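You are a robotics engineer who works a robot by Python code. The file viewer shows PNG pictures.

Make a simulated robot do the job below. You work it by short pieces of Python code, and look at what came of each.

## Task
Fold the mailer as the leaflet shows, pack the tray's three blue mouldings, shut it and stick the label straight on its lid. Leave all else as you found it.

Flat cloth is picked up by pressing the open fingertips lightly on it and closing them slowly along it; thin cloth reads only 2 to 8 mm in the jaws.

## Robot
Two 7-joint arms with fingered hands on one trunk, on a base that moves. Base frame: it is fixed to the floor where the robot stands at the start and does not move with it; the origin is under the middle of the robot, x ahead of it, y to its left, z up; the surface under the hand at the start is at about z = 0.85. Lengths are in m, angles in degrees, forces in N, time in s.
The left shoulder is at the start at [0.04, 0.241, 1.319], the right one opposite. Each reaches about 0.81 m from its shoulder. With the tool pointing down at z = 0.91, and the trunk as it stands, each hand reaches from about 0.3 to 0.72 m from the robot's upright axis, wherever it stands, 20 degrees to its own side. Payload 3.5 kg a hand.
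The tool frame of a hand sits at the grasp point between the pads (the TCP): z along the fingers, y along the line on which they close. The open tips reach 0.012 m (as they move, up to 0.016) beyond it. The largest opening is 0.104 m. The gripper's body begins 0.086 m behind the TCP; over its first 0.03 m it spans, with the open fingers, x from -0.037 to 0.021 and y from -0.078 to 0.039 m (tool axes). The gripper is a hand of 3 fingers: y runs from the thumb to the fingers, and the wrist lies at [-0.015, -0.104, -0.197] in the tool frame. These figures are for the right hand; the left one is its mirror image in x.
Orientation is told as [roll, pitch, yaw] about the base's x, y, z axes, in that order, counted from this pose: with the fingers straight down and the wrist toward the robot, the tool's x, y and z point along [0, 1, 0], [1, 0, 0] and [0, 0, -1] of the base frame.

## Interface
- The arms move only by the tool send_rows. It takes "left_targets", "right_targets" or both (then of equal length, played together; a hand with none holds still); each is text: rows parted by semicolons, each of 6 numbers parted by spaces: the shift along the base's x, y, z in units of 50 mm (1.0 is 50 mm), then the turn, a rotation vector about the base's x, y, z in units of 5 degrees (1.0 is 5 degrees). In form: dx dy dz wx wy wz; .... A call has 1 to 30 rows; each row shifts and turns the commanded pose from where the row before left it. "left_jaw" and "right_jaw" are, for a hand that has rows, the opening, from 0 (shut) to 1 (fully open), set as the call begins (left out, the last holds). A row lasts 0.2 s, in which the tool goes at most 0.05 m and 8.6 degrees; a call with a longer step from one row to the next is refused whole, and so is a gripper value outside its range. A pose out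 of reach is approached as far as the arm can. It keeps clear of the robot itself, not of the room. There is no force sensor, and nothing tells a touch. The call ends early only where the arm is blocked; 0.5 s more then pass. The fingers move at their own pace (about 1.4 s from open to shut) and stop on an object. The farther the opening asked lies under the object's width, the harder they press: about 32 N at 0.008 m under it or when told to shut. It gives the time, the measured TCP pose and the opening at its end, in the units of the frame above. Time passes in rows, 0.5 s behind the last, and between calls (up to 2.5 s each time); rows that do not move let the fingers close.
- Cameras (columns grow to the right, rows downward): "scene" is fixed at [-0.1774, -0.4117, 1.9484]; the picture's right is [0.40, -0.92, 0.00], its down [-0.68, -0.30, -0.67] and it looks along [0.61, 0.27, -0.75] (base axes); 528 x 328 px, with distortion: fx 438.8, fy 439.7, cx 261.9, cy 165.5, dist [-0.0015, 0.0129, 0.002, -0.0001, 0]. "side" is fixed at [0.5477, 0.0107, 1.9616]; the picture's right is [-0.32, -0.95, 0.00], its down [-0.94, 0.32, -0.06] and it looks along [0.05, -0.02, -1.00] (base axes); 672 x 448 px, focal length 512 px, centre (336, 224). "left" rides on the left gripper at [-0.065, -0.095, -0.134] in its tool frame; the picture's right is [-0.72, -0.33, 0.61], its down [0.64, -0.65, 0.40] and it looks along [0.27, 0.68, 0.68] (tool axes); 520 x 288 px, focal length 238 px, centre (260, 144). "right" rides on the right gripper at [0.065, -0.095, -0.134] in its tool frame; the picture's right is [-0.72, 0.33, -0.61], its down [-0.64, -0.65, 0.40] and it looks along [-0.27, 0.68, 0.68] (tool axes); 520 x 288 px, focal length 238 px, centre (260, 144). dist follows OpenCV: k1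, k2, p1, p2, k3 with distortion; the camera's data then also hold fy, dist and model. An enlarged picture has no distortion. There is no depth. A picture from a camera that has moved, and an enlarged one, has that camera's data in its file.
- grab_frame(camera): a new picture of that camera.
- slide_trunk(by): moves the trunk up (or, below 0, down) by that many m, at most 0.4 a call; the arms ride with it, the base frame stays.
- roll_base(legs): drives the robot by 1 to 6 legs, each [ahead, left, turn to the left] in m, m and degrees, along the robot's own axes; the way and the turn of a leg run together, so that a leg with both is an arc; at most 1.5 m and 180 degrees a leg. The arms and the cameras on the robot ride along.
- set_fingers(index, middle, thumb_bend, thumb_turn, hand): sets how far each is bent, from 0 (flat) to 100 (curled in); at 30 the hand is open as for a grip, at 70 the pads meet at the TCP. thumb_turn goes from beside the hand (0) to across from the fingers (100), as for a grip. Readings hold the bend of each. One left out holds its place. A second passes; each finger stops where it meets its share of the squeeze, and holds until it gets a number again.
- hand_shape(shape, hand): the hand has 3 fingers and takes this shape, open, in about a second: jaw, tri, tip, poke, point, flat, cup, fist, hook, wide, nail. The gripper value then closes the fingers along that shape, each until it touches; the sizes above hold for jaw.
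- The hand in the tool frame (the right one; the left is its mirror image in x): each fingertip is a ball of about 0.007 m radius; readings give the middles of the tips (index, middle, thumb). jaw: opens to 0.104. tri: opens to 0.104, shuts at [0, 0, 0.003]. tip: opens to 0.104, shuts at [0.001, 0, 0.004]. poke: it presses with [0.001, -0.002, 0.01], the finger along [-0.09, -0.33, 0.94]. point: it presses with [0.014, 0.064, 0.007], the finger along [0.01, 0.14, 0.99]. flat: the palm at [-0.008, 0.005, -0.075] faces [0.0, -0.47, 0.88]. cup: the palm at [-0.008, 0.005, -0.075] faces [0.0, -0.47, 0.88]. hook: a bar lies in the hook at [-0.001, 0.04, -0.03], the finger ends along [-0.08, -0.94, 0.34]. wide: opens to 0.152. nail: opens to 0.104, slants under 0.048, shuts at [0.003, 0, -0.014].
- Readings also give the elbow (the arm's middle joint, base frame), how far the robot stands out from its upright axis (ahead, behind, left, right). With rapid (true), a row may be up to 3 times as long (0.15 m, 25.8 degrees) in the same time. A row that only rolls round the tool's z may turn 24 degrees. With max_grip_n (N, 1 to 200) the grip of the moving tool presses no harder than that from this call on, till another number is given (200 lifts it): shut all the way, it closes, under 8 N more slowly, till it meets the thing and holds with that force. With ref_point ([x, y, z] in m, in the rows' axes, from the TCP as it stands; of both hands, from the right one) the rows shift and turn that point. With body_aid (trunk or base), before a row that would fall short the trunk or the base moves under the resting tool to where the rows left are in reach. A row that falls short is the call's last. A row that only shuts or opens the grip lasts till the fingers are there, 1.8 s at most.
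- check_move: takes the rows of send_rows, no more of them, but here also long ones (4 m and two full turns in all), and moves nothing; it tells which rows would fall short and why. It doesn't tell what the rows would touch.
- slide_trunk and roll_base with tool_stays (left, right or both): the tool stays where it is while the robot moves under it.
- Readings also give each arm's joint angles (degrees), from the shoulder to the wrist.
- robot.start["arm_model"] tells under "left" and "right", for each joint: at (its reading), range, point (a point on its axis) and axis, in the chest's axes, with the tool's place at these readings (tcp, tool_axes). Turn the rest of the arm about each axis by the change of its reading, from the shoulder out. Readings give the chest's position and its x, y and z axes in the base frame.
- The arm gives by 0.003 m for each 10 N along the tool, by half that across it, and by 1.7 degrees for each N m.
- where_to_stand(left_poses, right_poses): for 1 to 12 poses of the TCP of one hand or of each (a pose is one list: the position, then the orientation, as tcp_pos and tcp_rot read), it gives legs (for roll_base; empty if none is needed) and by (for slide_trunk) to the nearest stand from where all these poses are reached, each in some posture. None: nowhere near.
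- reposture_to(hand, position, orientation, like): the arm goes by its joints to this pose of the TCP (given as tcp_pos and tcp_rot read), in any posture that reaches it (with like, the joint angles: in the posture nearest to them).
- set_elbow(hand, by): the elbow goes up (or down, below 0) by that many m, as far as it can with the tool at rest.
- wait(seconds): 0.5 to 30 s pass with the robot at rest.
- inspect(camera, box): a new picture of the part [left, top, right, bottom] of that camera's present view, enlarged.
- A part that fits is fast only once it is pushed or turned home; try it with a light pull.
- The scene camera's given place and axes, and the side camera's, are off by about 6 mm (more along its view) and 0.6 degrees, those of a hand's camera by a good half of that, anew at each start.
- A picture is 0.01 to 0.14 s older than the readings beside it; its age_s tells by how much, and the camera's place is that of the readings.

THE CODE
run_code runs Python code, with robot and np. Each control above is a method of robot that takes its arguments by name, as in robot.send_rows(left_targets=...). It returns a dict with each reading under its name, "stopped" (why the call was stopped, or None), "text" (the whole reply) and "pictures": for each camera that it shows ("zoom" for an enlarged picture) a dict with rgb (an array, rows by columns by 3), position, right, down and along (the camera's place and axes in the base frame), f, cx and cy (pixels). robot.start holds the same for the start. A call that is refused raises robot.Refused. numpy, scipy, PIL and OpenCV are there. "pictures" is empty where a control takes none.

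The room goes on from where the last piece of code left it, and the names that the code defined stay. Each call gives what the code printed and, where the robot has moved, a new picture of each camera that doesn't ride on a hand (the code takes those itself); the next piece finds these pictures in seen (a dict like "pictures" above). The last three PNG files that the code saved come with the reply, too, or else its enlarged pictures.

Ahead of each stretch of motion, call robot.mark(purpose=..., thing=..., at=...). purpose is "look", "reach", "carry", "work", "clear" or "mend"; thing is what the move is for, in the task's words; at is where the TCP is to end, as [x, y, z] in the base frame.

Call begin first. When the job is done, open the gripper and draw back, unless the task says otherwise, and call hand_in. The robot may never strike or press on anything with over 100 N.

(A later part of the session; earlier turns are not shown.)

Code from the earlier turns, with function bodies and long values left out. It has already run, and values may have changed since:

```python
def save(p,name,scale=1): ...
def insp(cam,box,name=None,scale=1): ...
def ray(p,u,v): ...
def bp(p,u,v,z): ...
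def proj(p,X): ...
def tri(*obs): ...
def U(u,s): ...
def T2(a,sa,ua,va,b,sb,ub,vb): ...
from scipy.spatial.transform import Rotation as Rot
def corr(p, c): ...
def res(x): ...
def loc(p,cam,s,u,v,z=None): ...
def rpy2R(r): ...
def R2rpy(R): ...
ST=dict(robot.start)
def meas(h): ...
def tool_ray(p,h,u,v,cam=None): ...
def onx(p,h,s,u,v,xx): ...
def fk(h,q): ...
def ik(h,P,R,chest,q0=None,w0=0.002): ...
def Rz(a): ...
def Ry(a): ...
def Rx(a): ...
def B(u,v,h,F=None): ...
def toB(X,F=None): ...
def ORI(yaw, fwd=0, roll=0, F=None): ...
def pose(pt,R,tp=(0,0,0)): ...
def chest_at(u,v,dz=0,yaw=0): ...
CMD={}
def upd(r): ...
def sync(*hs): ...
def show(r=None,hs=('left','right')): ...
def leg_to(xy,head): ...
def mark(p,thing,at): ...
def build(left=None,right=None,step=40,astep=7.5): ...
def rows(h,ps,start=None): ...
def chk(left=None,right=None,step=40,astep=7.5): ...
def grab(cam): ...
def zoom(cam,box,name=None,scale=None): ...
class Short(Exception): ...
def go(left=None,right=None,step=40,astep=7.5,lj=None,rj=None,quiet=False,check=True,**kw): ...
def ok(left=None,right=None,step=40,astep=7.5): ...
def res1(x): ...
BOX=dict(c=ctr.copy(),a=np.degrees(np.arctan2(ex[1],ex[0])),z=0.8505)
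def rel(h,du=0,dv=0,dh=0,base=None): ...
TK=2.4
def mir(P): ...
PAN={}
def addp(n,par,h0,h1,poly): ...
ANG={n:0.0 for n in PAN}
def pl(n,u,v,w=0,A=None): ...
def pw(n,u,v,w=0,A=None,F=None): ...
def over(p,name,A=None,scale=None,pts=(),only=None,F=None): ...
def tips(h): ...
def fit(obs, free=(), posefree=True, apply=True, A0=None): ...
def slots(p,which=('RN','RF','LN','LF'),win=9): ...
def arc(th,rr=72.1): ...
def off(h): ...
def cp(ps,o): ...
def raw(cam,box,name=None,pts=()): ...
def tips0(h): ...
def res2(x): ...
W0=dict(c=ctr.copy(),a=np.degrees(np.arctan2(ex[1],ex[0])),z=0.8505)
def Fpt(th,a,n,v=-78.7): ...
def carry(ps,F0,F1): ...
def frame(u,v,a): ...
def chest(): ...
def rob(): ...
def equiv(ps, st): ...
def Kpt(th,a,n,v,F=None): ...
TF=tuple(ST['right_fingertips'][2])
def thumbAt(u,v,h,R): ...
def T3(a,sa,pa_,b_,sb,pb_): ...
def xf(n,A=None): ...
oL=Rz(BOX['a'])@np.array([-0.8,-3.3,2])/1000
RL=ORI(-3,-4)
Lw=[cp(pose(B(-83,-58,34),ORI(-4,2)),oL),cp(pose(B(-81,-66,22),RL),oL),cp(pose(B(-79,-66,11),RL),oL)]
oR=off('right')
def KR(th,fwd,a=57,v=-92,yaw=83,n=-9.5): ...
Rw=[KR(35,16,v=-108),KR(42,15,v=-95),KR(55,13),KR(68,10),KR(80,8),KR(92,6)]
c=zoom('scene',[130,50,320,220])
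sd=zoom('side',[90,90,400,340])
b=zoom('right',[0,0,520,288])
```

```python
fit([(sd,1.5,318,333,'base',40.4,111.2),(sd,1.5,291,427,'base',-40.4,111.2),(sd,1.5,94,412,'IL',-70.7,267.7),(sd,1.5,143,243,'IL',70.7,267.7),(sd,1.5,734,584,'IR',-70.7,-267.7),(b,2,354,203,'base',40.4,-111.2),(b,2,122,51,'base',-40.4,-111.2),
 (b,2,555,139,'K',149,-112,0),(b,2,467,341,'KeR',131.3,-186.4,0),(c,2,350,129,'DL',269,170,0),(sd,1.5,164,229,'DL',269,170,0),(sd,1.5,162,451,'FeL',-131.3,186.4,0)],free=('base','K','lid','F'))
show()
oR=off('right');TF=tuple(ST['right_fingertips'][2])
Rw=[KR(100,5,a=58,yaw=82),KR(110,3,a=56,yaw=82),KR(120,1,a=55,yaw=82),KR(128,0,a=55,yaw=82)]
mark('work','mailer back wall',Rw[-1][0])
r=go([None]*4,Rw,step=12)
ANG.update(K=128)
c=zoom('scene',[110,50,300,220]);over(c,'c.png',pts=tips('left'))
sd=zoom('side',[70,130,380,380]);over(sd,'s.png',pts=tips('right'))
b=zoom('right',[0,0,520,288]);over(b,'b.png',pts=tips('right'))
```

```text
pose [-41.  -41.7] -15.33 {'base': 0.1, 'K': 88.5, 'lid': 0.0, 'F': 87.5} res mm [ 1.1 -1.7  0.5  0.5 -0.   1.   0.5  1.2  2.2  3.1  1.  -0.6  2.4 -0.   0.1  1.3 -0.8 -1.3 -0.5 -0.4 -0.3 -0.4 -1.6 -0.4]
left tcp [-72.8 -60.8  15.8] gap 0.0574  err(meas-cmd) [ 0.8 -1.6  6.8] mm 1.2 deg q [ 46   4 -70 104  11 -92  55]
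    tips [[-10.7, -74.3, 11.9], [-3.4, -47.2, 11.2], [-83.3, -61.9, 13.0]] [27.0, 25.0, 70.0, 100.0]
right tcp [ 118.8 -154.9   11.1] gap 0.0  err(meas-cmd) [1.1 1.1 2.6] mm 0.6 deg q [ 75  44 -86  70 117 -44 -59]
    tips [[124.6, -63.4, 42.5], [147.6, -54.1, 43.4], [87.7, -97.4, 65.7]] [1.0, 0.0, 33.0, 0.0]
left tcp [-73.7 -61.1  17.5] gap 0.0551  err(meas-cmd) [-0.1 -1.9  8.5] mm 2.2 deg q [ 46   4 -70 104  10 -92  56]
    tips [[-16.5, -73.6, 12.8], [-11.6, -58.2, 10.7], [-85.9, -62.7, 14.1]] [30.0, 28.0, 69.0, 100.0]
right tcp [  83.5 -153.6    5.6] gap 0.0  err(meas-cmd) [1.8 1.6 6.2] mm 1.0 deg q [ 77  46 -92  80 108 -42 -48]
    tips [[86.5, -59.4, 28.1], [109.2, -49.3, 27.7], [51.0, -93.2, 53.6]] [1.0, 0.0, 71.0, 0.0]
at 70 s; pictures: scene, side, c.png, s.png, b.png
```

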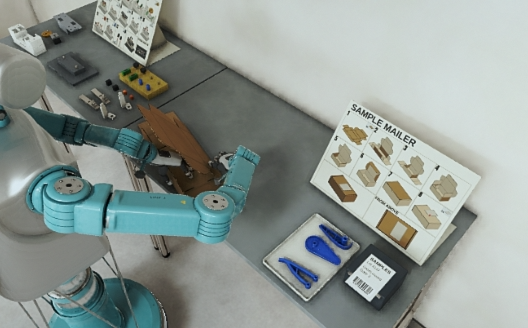

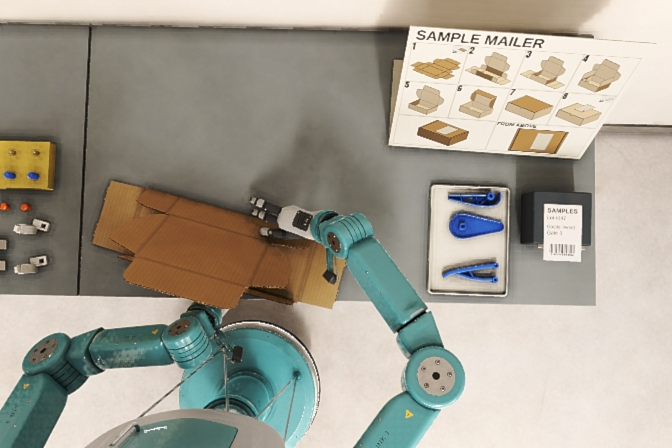

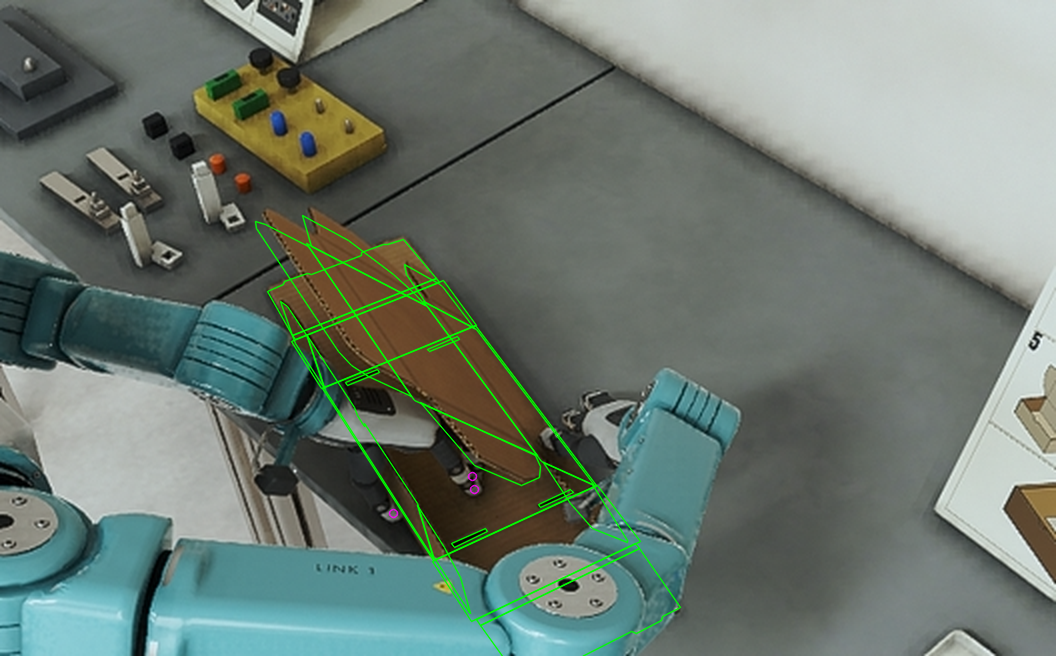

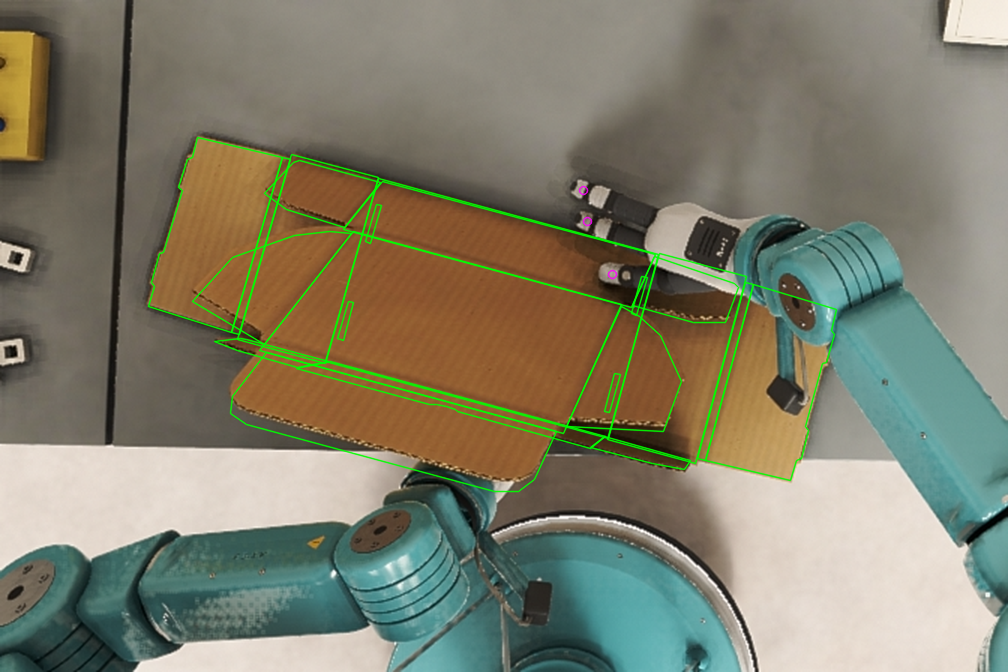

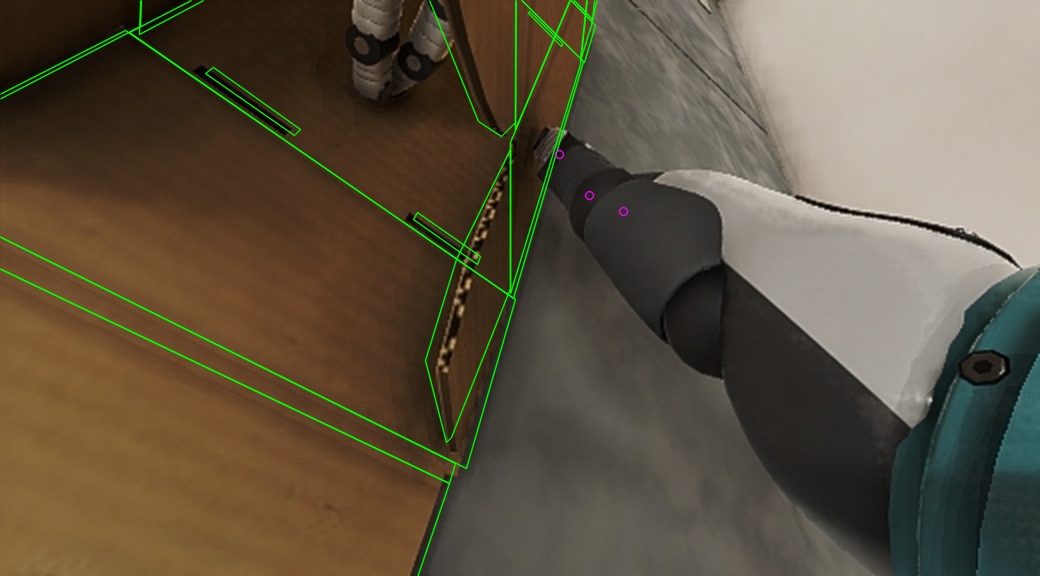

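```python
Rw=[KR(135,0,a=56,yaw=82),KR(120,1,a=56,yaw=82),KR(102,4,a=57,yaw=82),KR(86,6,a=57,yaw=82),KR(72,8,a=58,yaw=82,v=-100)]
r=go([None]*5,Rw,step=[7,16,18,18,18])
ANG.update(K=88)
c=zoom('scene',[110,50,300,220]);over(c,'c.png',pts=tips('left'))
sd=zoom('side',[70,110,380,360]);over(sd,'s.png',pts=tips('right'))
b=zoom('right',[0,0,520,288]);over(b,'b.png',pts=tips('right'))
```

```text
left tcp [-73.8 -61.   17.5] gap 0.0551  err(meas-cmd) [-0.1 -1.8  8.5] mm 2.2 deg q [ 46   4 -70 104  10 -92  56]
    tips [[-16.6, -73.5, 12.8], [-11.6, -58.1, 10.7], [-86.0, -62.6, 14.1]] [30.0, 28.0, 69.0, 100.0]
right tcp [ 137.6 -155.5   -3.7] gap 0.0  err(meas-cmd) [1.6 0.4 1.3] mm 0.2 deg q [ 71  39 -80  58 120 -50 -70]
    tips [[139.9, -64.8, 30.4], [162.5, -54.8, 31.7], [104.0, -101.7, 50.8]] [1.0, 0.0, 70.0, 0.0]
at 72 s; pictures: scene, side, c.png, s.png, b.png
```

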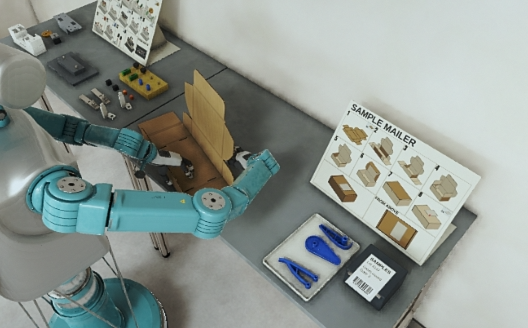

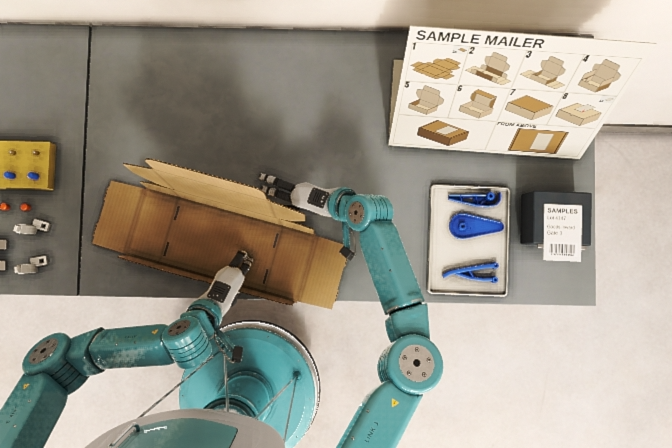

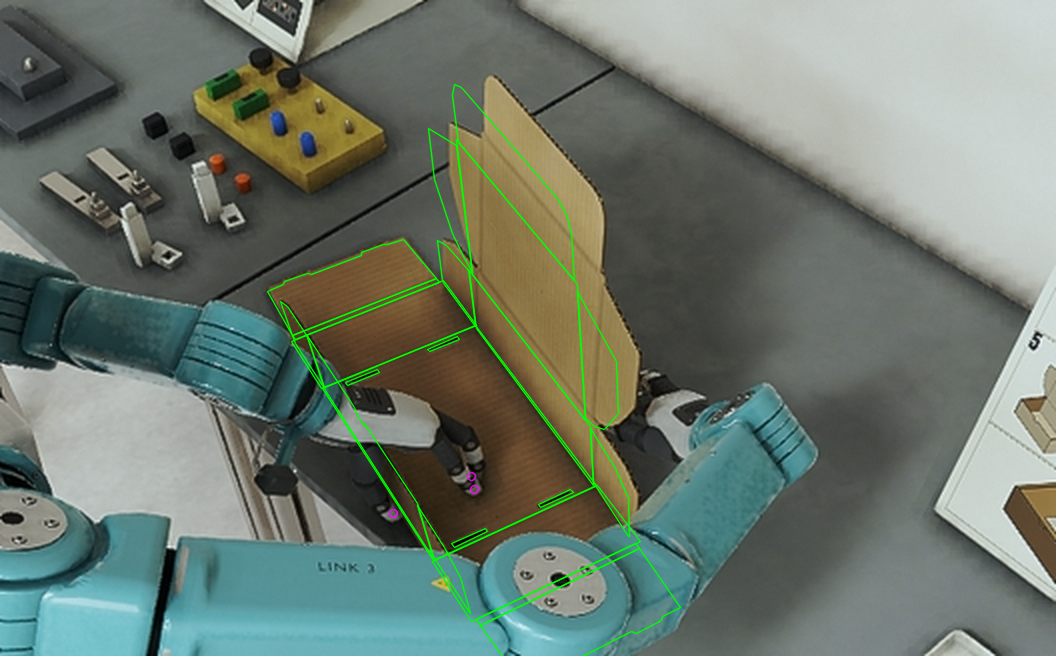

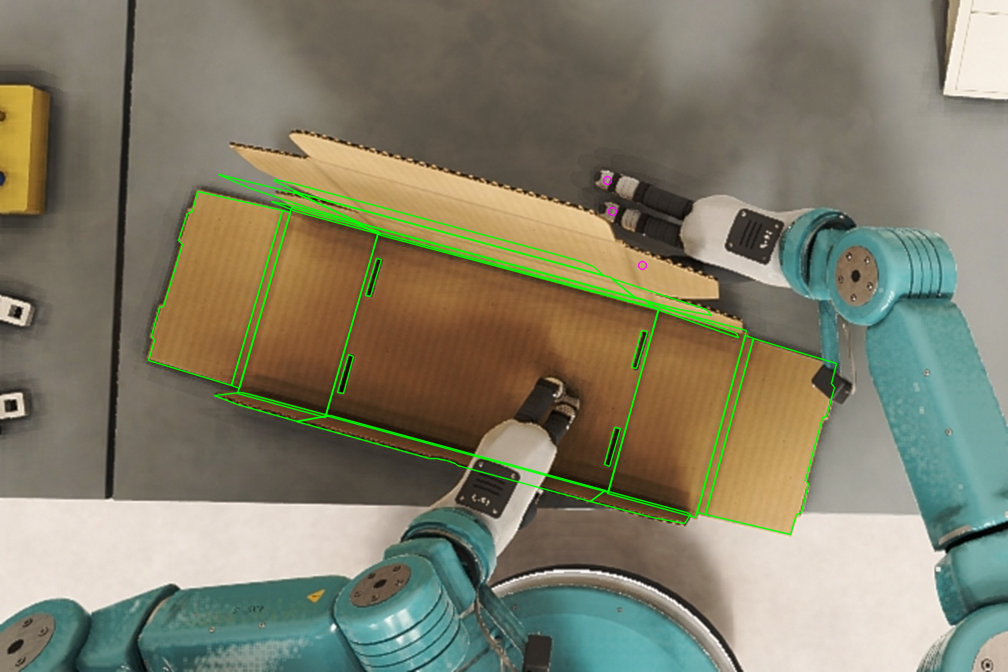

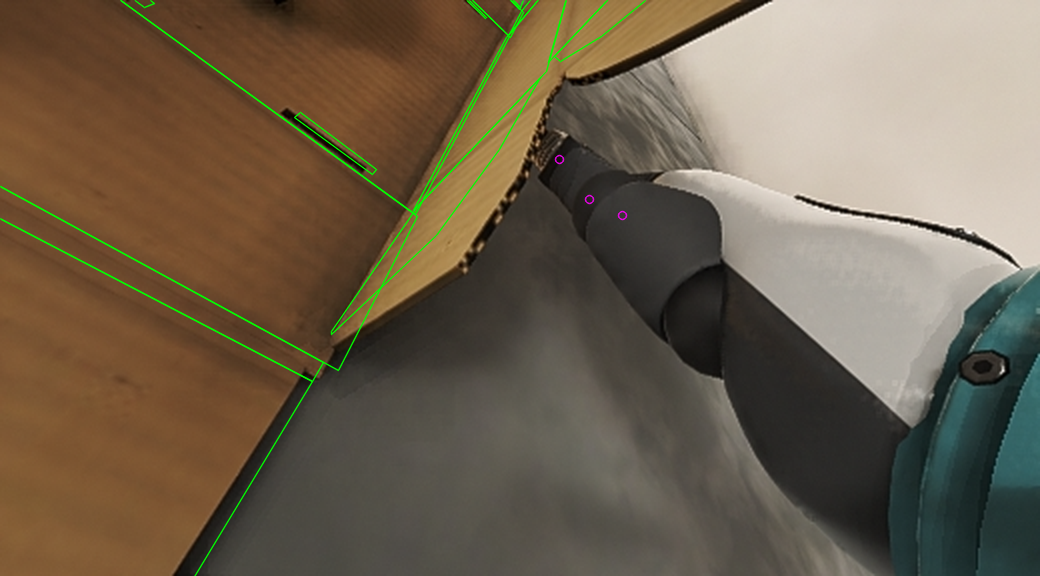

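```python
fit(slots(sd)+[(b,2,563,78,'K',149,-112,0),(b,2,465,269,'KeR',131.3,-186.4,0),(c,2,450,123,'DL',269,170,0),(sd,1.5,231,144,'DL',269,170,0),(sd,1.5,717,280,'DR',269,-170,0),(sd,1.5,719,298,'DR',213.8,-170,0),(c,2,441,240,'KeL',131.3,186.4,0),(sd,1.5,214,397,'FeL',-131.3,186.4,0),(sd,1.5,688,524,'FeR',-131.3,-186.4,0)],free=('K','lid','F'))
over(sd,'s.png');over(c,'c.png')
```

```text
pose [-42.  -42.8] -15.3 {'K': 83.3, 'lid': -2.2, 'F': 88.8} res mm [ 1.  -1.4  0.1  0.2  1.6 -0.2  0.5  1.6 -0.6  2.4 -2.1 -3.2  0.2  0.  -1.1  0.7 -0.4 -0.5 -0.8 -1.2  0.9 -0.3  1.2 -0.3 -1.5  0.2]
at 72 s; pictures: s.png, c.png
```

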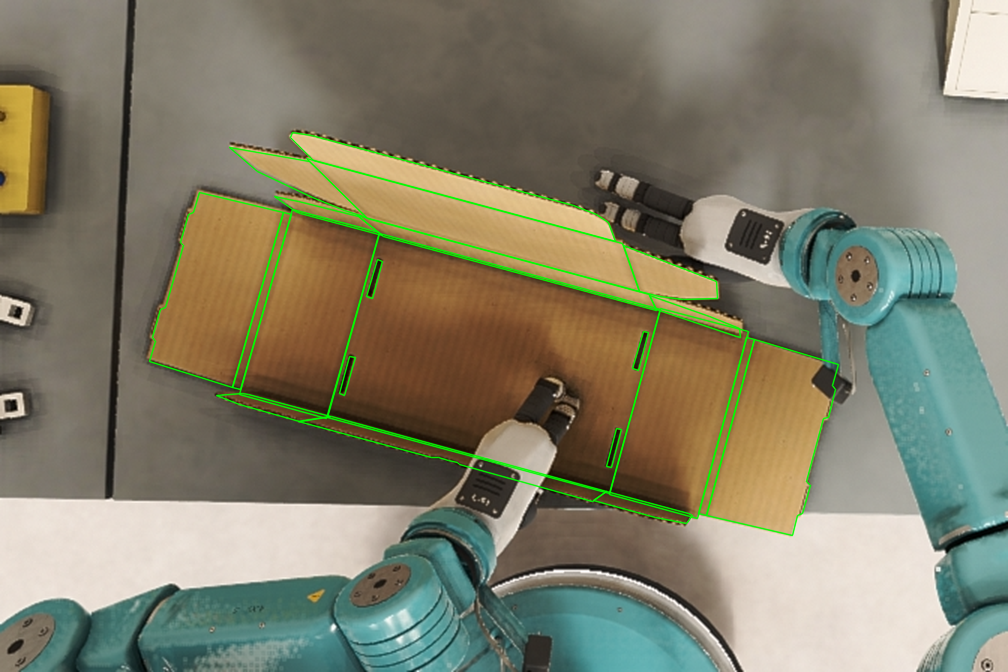

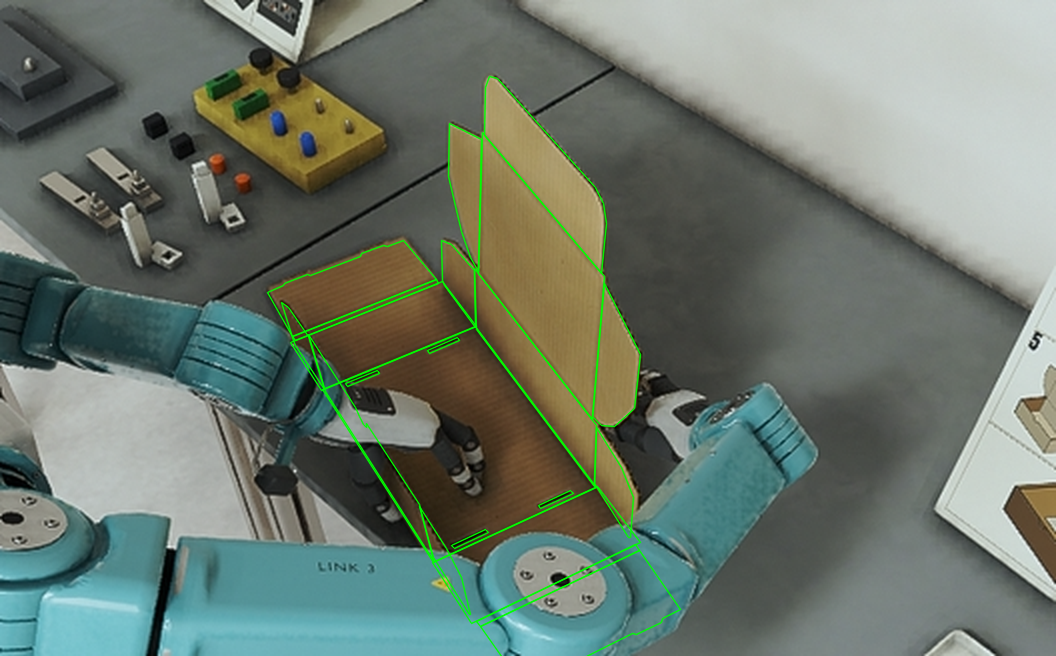

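```python
IF=(0.0116,0.0961,-0.0241);MF=(-0.0109,0.1066,-0.0195)
def touch(n,u,v,ang,R,tp,o,w=-8.7,**kw):
    A=dict(ANG);A[n]=ang;A.update(kw);return cp(pose(pw(n,u,v,w,A),R,tp),o)
oR=off('right');RE=ORI(85,2)
lh=CMD['left']
Lw=[rel('left',-2,3,9,lh),rel('left',-3,92,9,lh),rel('left',-3,95,1.5,lh)]
Rw=[cp(pose(B(138,-115,36),ORI(83,6),IF),oR),cp(pose(B(130,-170,38),RE,IF),oR),touch('KeR',112,-168,-6,RE,IF,oR)]
E=[touch('KeR',112,-114.7-a,e,RE,tp,oR,K=k) for e,a,tp,k in ((15,53,IF,86),(35,54,IF,88),(55,55,IF,88),(72,36,MF,86),(90,44,MF,85),(110,50,MF,83),(130,52,MF,83))]
Bk=[touch('KeR',112,-114.7-a,e,RE,MF,oR) for e,a in ((105,52),(78,52))]+[cp(pose(B(25,-165,40),RE,MF),oR)]
print(ok(Lw,Rw+E+Bk))
mark('reach','mailer right back ear',Rw[-1][0])
r=go(Lw,Rw,step=[25,35,20])
mark('work','mailer right back ear',E[-1][0])
r=go(None,E,step=18)
ANG['KeR']=130
s1=zoom('side',[150,150,400,350]);over(s1,'s1.png',pts=tips('right'))
mark('clear','mailer right back ear',Bk[-1][0])
r=go(None,Bk,step=25)
ANG['KeR']=86
sd=zoom('side',[70,110,380,360]);over(sd,'s.png',pts=tips('right'))
b=zoom('right',[0,0,520,288]);over(b,'b.png',pts=tips('right'))
```

```text
['every row is in reach']
left tcp [-78.   33.4  16.9] gap 0.0528  err(meas-cmd) [-2.  -3.8  6.4] mm 0.9 deg q [ 44  20 -64 114  18 -89  50]
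    tips [[-20.1, 20.8, 11.0], [-14.0, 38.0, 10.7], [-86.4, 31.2, 14.2]] [29.0, 28.0, 71.0, 100.0]
right tcp [  99.1 -264.7    5.4] gap 0.0  err(meas-cmd) [ 2.7 -1.6 -1. ] mm 0.4 deg q [ 72  56 -83  72 120 -54 -73]
    tips [[97.3, -170.7, 31.5], [119.0, -159.7, 29.9], [63.3, -207.3, 54.7]] [1.0, 0.0, 70.0, 0.0]
right tcp [  16.8 -191.6   18.8] gap 0.0  err(meas-cmd) [2.8 1.2 1.1] mm 0.2 deg q [ 73  61 -89 100 103 -41 -46]
    tips [[13.0, -96.0, 45.5], [35.8, -87.9, 42.3], [-19.3, -134.2, 67.9]] [0.0, 0.0, 70.0, 0.0]
right tcp [   5.5 -268.    18.1] gap 0.0  err(meas-cmd) [2.2 1.9 2.6] mm 0.3 deg q [ 68  71 -85 100 112 -44 -60]
    tips [[2.3, -174.4, 41.8], [24.3, -164.4, 42.0], [-30.7, -210.8, 67.3]] [1.0, 0.0, 70.0, 0.0]
at 79 s; pictures: scene, side, s1.png, s.png, b.png
```

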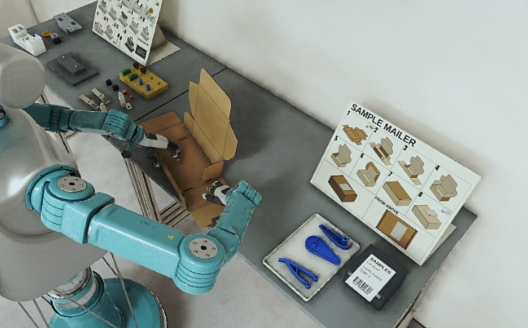

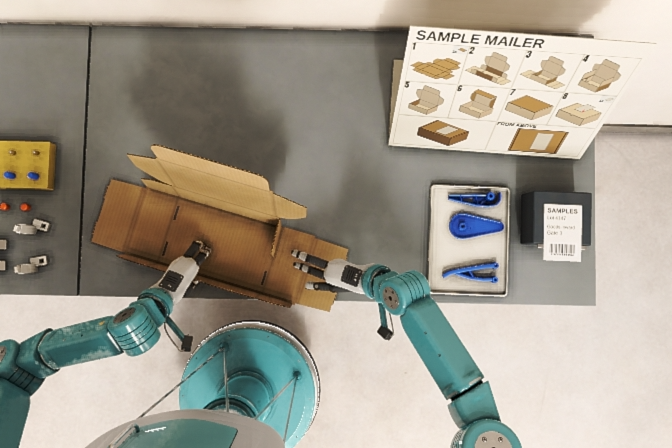

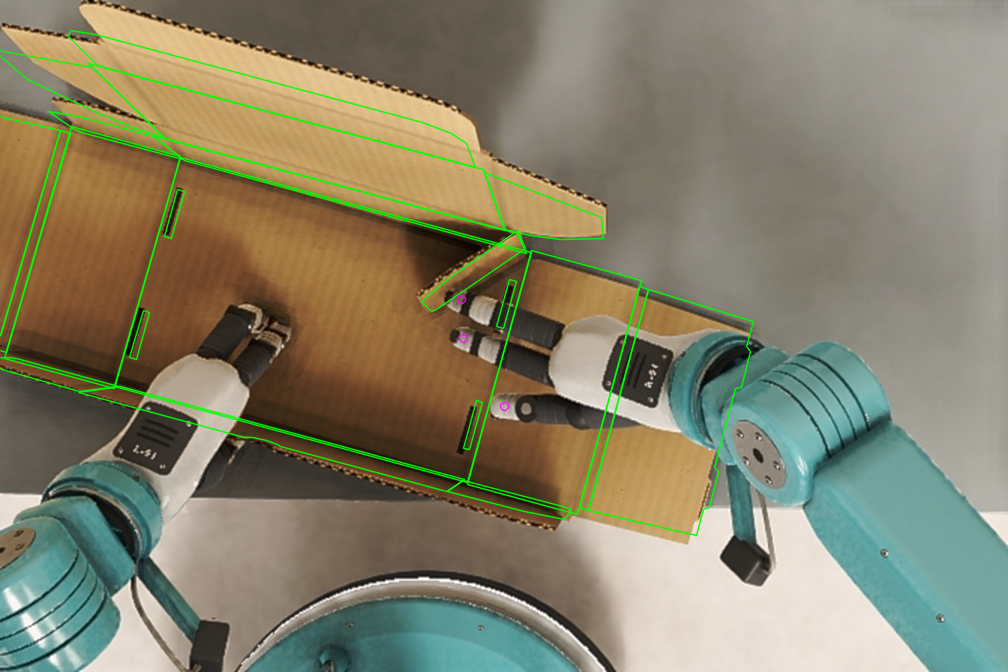

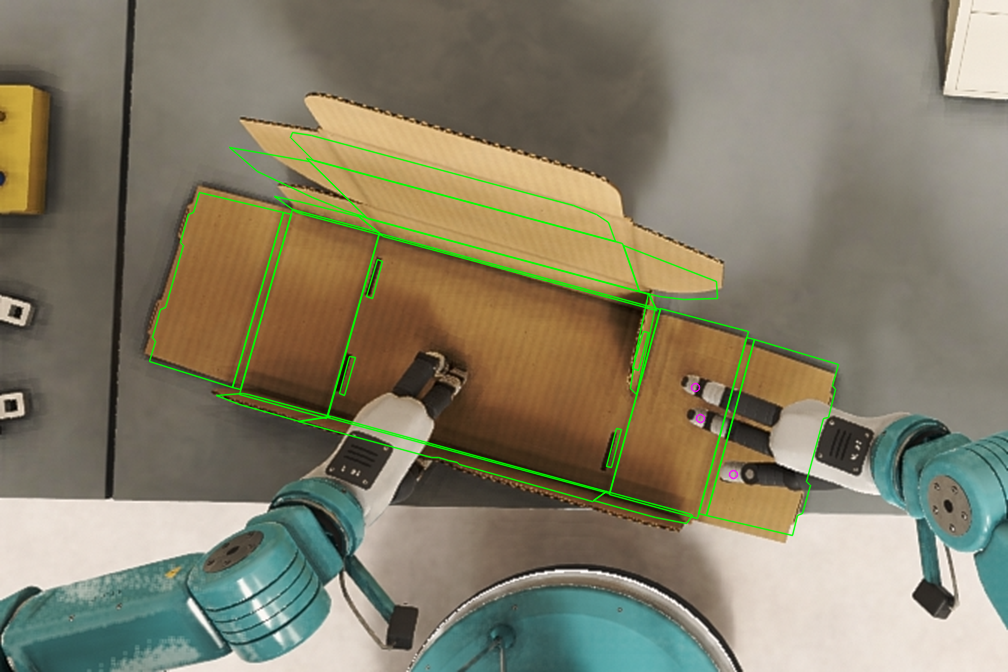

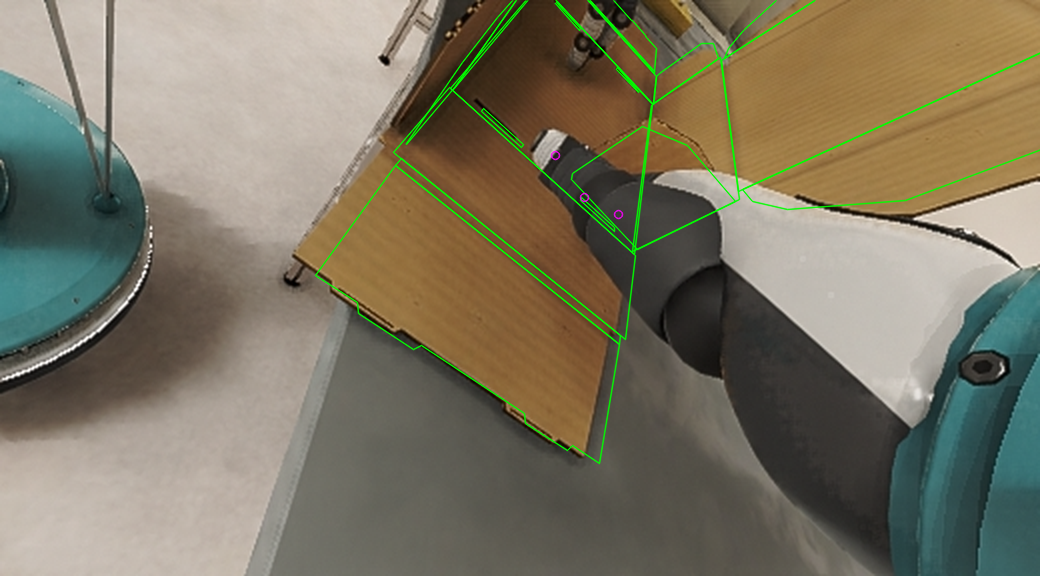

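```python
fit(slots(sd,('LN','LF','RN'))+[(sd,1.5,787,541,'IR',-70.7,-267.7),(sd,1.5,199,186,'IL',70.7,267.7),(sd,1.5,146,353,'IL',-70.7,267.7),(sd,1.5,240,118,'DL',269,170,0),(sd,1.5,722,262,'DR',269,-170,0),(sd,1.5,724,287,'DR',213.8,-170,0),(sd,1.5,277,184,'KeL',131.3,186.4,0),(sd,1.5,211,392,'FeL',-131.3,186.4,0),(sd,1.5,680,529,'FeR',-131.3,-186.4,0),(sd,1.5,628,382,'KeR',131.3,-186.4,0),(b,2,647,119,'KeR',131.3,-186.4,0),(b,2,740,197,'K',149,-112,0)],free=('K','lid','F','KeR'))
over(sd,'s.png')
```

```text
pose [-42.7 -40.3] -16.57 {'K': 78.9, 'lid': -3.7, 'F': 89.0, 'KeR': 87.1} res mm [ 0.9 -0.9  0.6  0.1  0.7 -3.6 -1.7  1.4  0.5  0.4  0.2  0.9  0.2 -0.2  0.  -0.1 -2.4  0.  -0.1  1.8  0.6 -0.4 -0.7  0.4 -0.7  2.6  2.   0.4 -0.   1.9]
at 79 s; pictures: s.png
```

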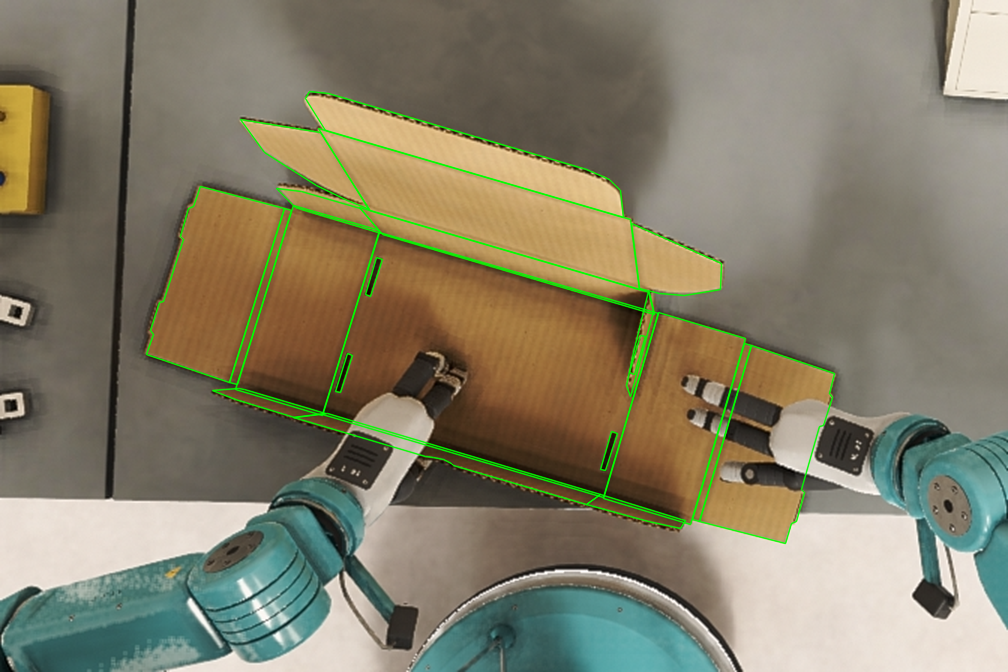

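```python
oR=off('right');RE=ORI(88,2);RE2=ORI(98,2)
Rw=[cp(pose(B(-45,-202,40),RE,MF),oR),cp(pose(B(-88,-204,38),RE,MF),oR),touch('FeR',-112,-170,-7,RE,MF,oR)]
E=[touch('FeR',-112,-114.7-a,e,R_,MF,oR,F=k) for e,a,R_,k in ((12,53,RE,92),(32,53,RE,93),(52,53,RE,92),(72,53,ORI(91,2),91),(92,53,ORI(94,2),89),(112,54,RE2,88),(130,55,RE2,87))]
Bk=[touch('FeR',-112,-114.7-a,e,R_,MF,oR) for e,a,R_ in ((105,54,RE2),(78,54,ORI(92,2)))]+[cp(pose(B(-35,-175,42),ORI(85,4),MF),oR)]
print(ok(None,Rw+E+Bk))
mark('reach','mailer right front ear',Rw[-1][0])
r=go(None,Rw,step=[35,30,22])
mark('work','mailer right front ear',E[-1][0])
r=go(None,E,step=18)
mark('clear','mailer right front ear',Bk[-1][0])
r=go(None,Bk,step=25)
ANG['FeR']=86
sd=zoom('side',[70,110,380,360]);over(sd,'s.png',pts=tips('right'))
b=zoom('left',[0,0,520,288]);over(b,'b.png',pts=tips('right'))
```

```text
['every row is in reach']
right tcp [-109.1 -274.6   13.8] gap 0.0  err(meas-cmd) [0.2 1.3 3.3] mm 0.2 deg q [ 59  85 -87 126  96 -32 -48]
    tips [[-117.1, -181.2, 37.3], [-95.6, -170.1, 37.6], [-148.3, -219.2, 62.7]] [1.0, 0.0, 70.0, 0.0]
right tcp [ -27.7 -193.7   13.1] gap 0.0  err(meas-cmd) [ 1.3  0.6 -0.3] mm 0.5 deg q [ 71  63 -88 106 105 -44 -54]
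    tips [[-52.0, -103.4, 37.1], [-30.7, -86.3, 38.6], [-76.0, -146.4, 62.4]] [1.0, 0.0, 70.0, 0.0]
right tcp [ -54.7 -281.5   13. ] gap 0.0  err(meas-cmd) [ 2.5 -0.9  0.5] mm 0.2 deg q [ 63  82 -88 115 110 -34 -58]
    tips [[-57.9, -187.5, 43.3], [-35.4, -177.3, 38.9], [-91.1, -225.9, 63.9]] [0.0, 0.0, 70.0, 0.0]
at 86 s; pictures: scene, side, s.png, b.png
```

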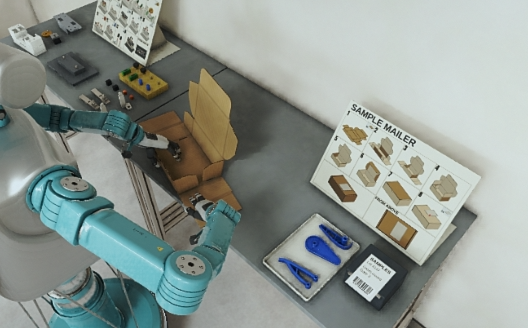

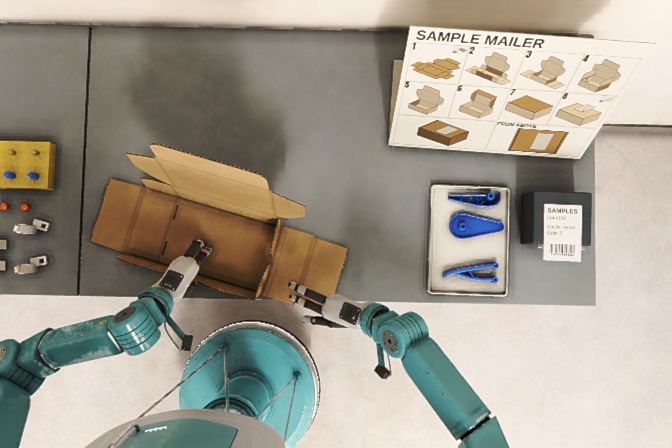

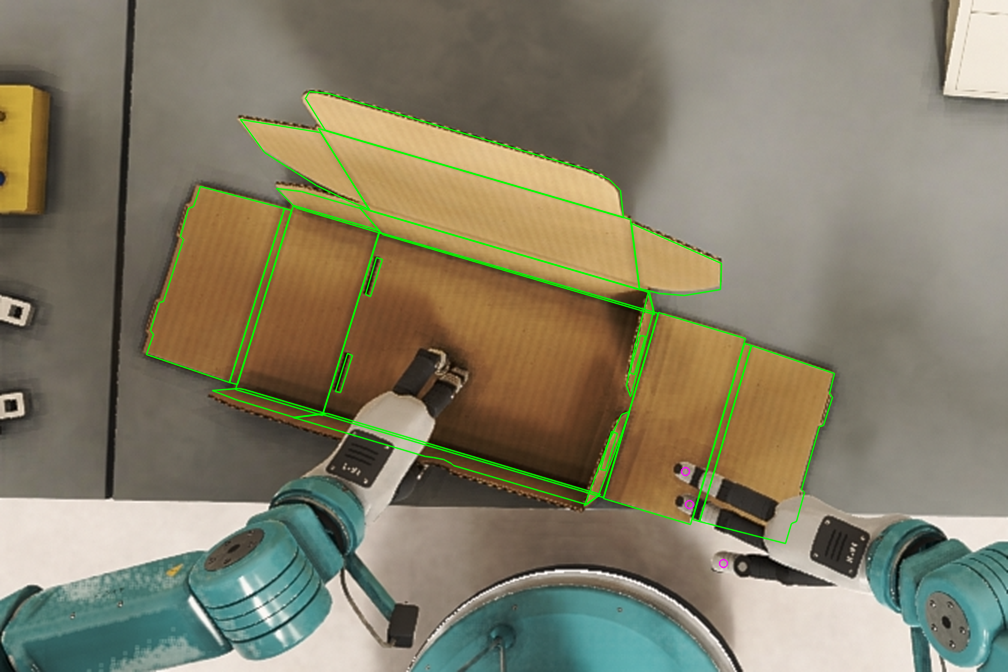

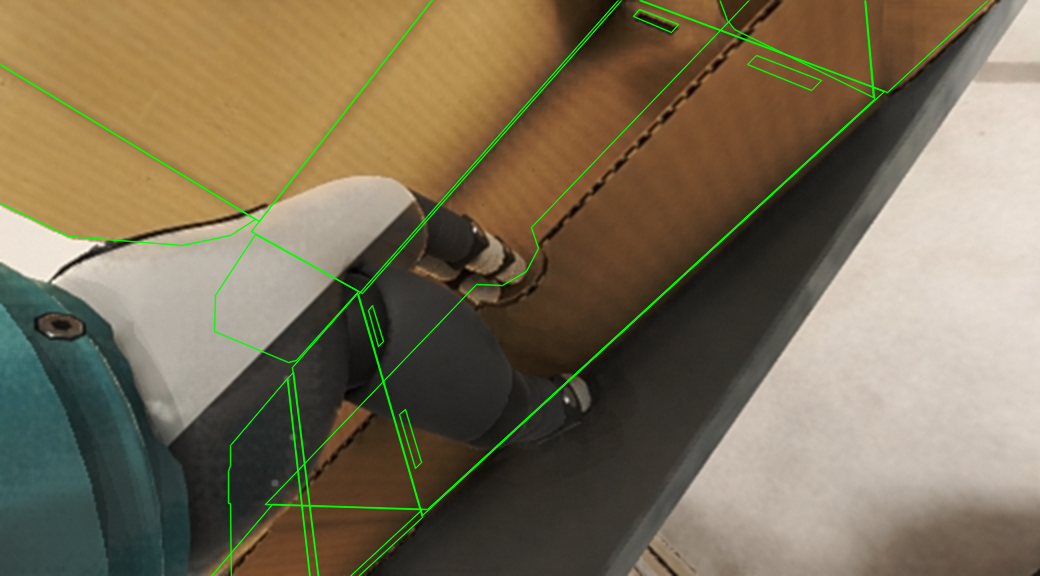

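```python
fit(slots(sd,('LN','LF'))+[(sd,1.5,833,372,'IR',70.7,-267.7),(sd,1.5,197,185,'IL',70.7,267.7),(sd,1.5,145,353,'IL',-70.7,267.7),(sd,1.5,208,395,'FeL',-131.3,186.4,0),(sd,1.5,583,509,'F',-148.6,-114.7,0),(sd,1.5,618,416,'FeR',-131.3,-186.4,0),(sd,1.5,626,382,'KeR',131.3,-186.4,0)],free=('F','FeR','KeR'))
EDGE=[bp(sd,U(u,1.5),U(v,1.5),0.8495) for u,v in((5,496),(600,508),(1000,517))]
print([np.round(toB(e,W0)[:2],1) for e in EDGE],[np.round(toB(e)[:2],1) for e in EDGE])
en=np.cross(EDGE[2]-EDGE[0],[0,0,1]);en/=np.linalg.norm(en)
def overh(X): return float((np.asarray(X)-EDGE[0])@en*1000)
print([round(overh(B(*p_,0)),1) for p_ in((-70.7,-267.7),(-62,-254),(-64,-256),(0,0),(-76.5,-117.6))])
```

```text
pose [-41.5 -38.8] -16.44 {'F': 85.8, 'FeR': 86.3, 'KeR': 86.7} res mm [ 0.9 -1.   0.4  0.1 -0.3 -1.1  0.2  0.5 -0.6  0.4  0.5 -0.5 -0.7 -0.2 -0.2  0.5 -0.3  1.3]
[array([-147.3,  348.7]), array([-158.9, -128.4]), array([-167.4, -449.5])] [array([-211.2,  341.7]), array([ -87.2, -119.2]), array([  -4.4, -429.6])]
[22.1, 10.1, 12.6, -115.5, -11.2]
at 86 s; pictures: none, as the robot has not moved
```

```python
def side(s,phi,sig,a2,u,w=-8.7):
    n='L' if s>0 else 'R';A=dict(ANG);A['O'+n]=phi;A['S'+n]=A['I'+n]=sig/2
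    return pw('I'+n,u,s*(197.2+a2),w,A)
oR=Rz(BOX['a'])@np.array([1.5,0,1])/1000
def mid(X,yaw,fwd): return cp(pose(X,ORI(yaw,fwd),MF),oR)
Rw=[mid(B(-62,-280,26),82,8),mid(B(-64,-286,-12),82,10),mid(B(-64,-255,-13),82,10)]
Lf=[mid(side(-1,8,7,56,-64),82,10),mid(side(-1,20,18,52,-50),83,11),mid(side(-1,35,25,50,-30),85,14),mid(side(-1,52,28,50,-8),87,18),mid(side(-1,70,31,50,10),89,22)]
print([np.round(toB(p_[0]+p_[1]@MF)) for p_ in Lf])
print(ok(None,Rw+Lf))
mark('reach','mailer right side wall',Rw[-1][0])
r=go(None,Rw,step=[35,20,14])
mark('work','mailer right side wall',Lf[-1][0])
r=go(None,Lf,step=22)
ANG.update(OR=70,SR=15,IR=15)
sd=zoom('side',[70,110,380,360]);over(sd,'s.png',pts=tips('right'))
b=zoom('right',[0,0,520,288]);over(b,'b.png',pts=tips('right'))
c=zoom('scene',[120,90,290,240]);over(c,'c.png',pts=tips('right'))
```

```text
[array([ -66., -253.,   18.]), array([ -52., -238.,   54.]), array([ -32., -214.,   86.]), array([ -10., -183.,  112.]), array([   8., -142.,  126.])]
['every row is in reach']
right tcp [ -89.5 -352.8  -51. ] gap 0.0  err(meas-cmd) [1.  1.2 0.7] mm 0.1 deg q [  51   86  -94  105  152  -28 -111]
    tips [[-87.4, -262.9, -13.3], [-65.6, -255.8, -17.0], [-123.6, -300.9, 5.1]] [1.0, 2.0, 70.0, 0.0]
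right tcp [  -5.5 -234.3   72.4] gap 0.0  err(meas-cmd) [-1.2 -0.8  4.1] mm 0.4 deg q [ 66  75 -84 103 143 -41 -86]
    tips [[-14.1, -154.5, 127.9], [7.6, -143.6, 130.9], [-45.4, -199.5, 137.2]] [1.0, 0.0, 70.0, 0.0]
at 91 s; pictures: scene, side, s.png, b.png, c.png
```

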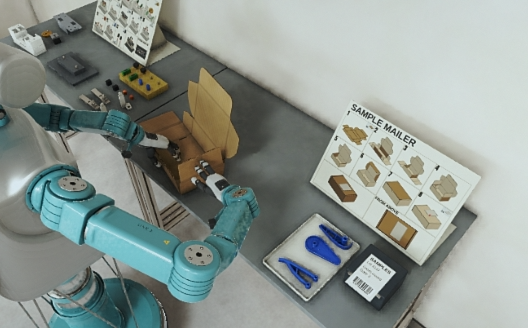

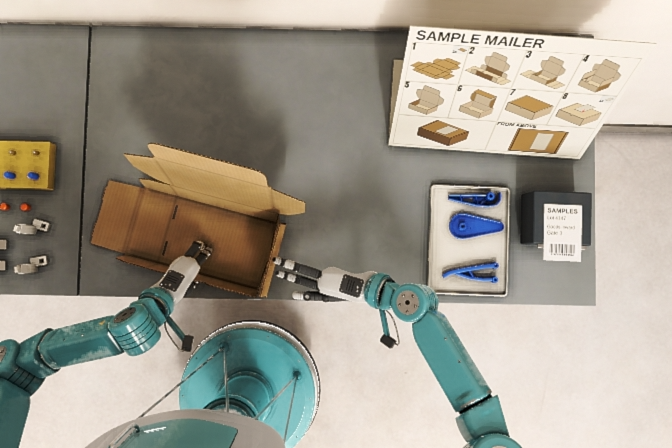

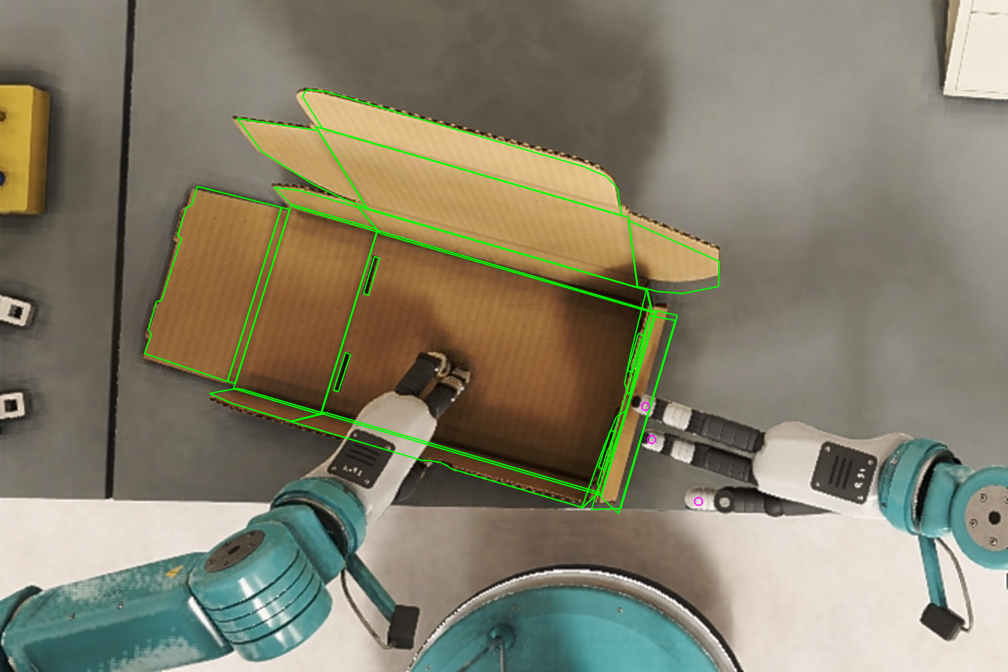

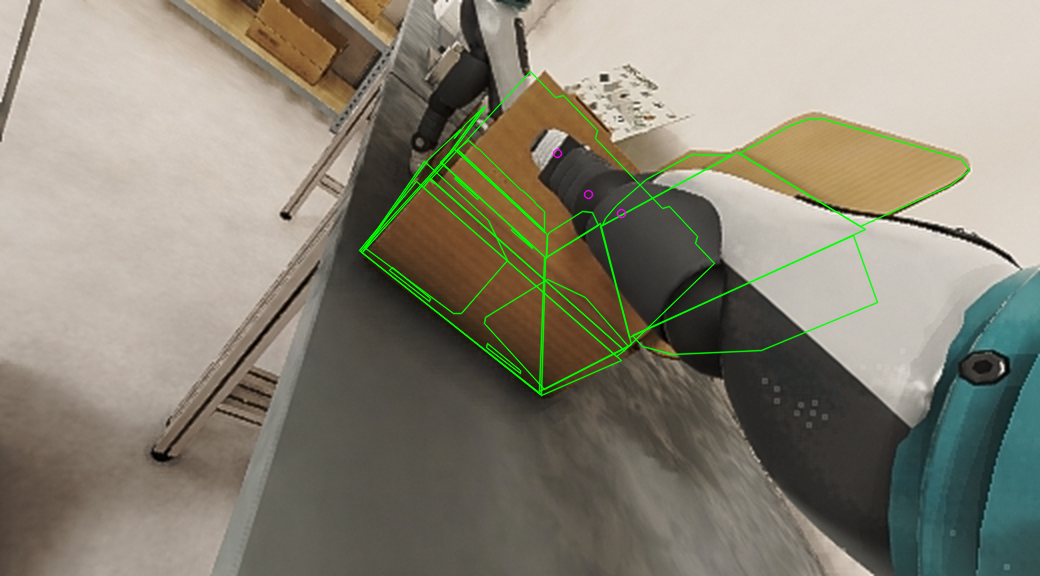

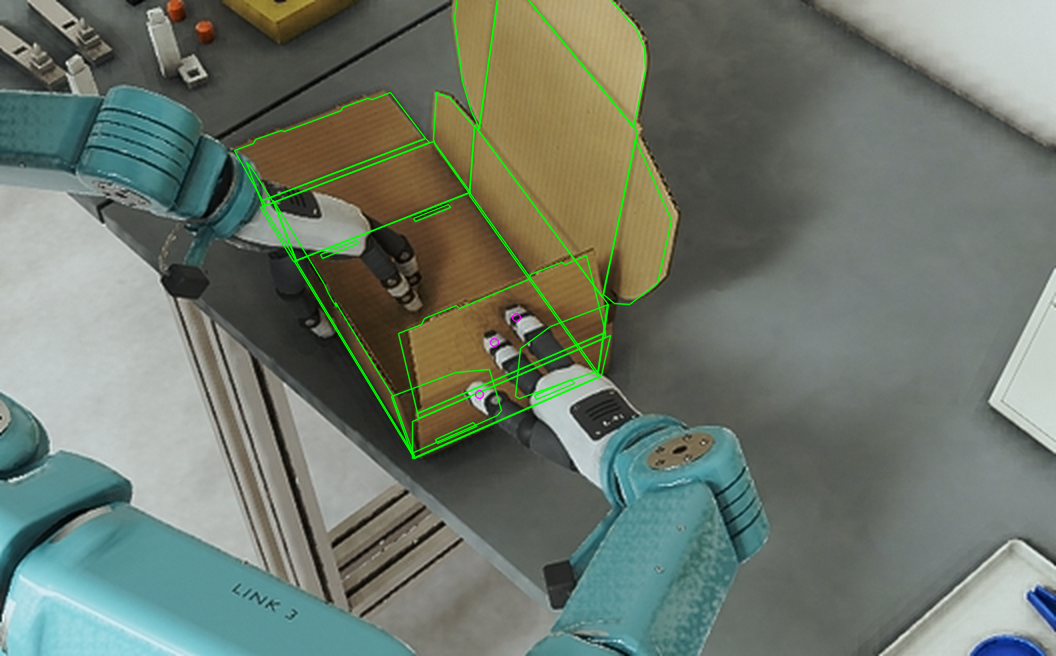

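```python
mark('work','mailer right side wall',B(0,-114,30))
r=upd(robot.set_fingers(index=38,middle=38,thumb_bend=70,thumb_turn=100,hand='right'));show(None,['right']);print(ST['right_fingertips'])
ANG.update(OR=52,SR=3,IR=3)
b=zoom('right',[0,0,520,288]);over(b,'b.png',pts=tips('right'))
c=zoom('scene',[120,90,290,240]);over(c,'c.png',pts=tips('right'))
```

```text
right tcp [  -3.9 -233.8   71.1] gap 0.0671  err(meas-cmd) [ 0.4 -0.3  2.8] mm 0.4 deg q [ 66  75 -84 103 143 -41 -86]
    tips [[-8.6, -187.4, 85.9], [8.7, -192.2, 80.7], [-74.2, -236.2, 97.4]] [38.0, 42.0, 83.0, 29.0]
[[0.0056, 0.0485, 0.0038], [-0.0118, 0.0424, 0.0068], [0.0704, 0.0063, -0.0253]]
at 93 s; pictures: scene, side, b.png, c.png
```

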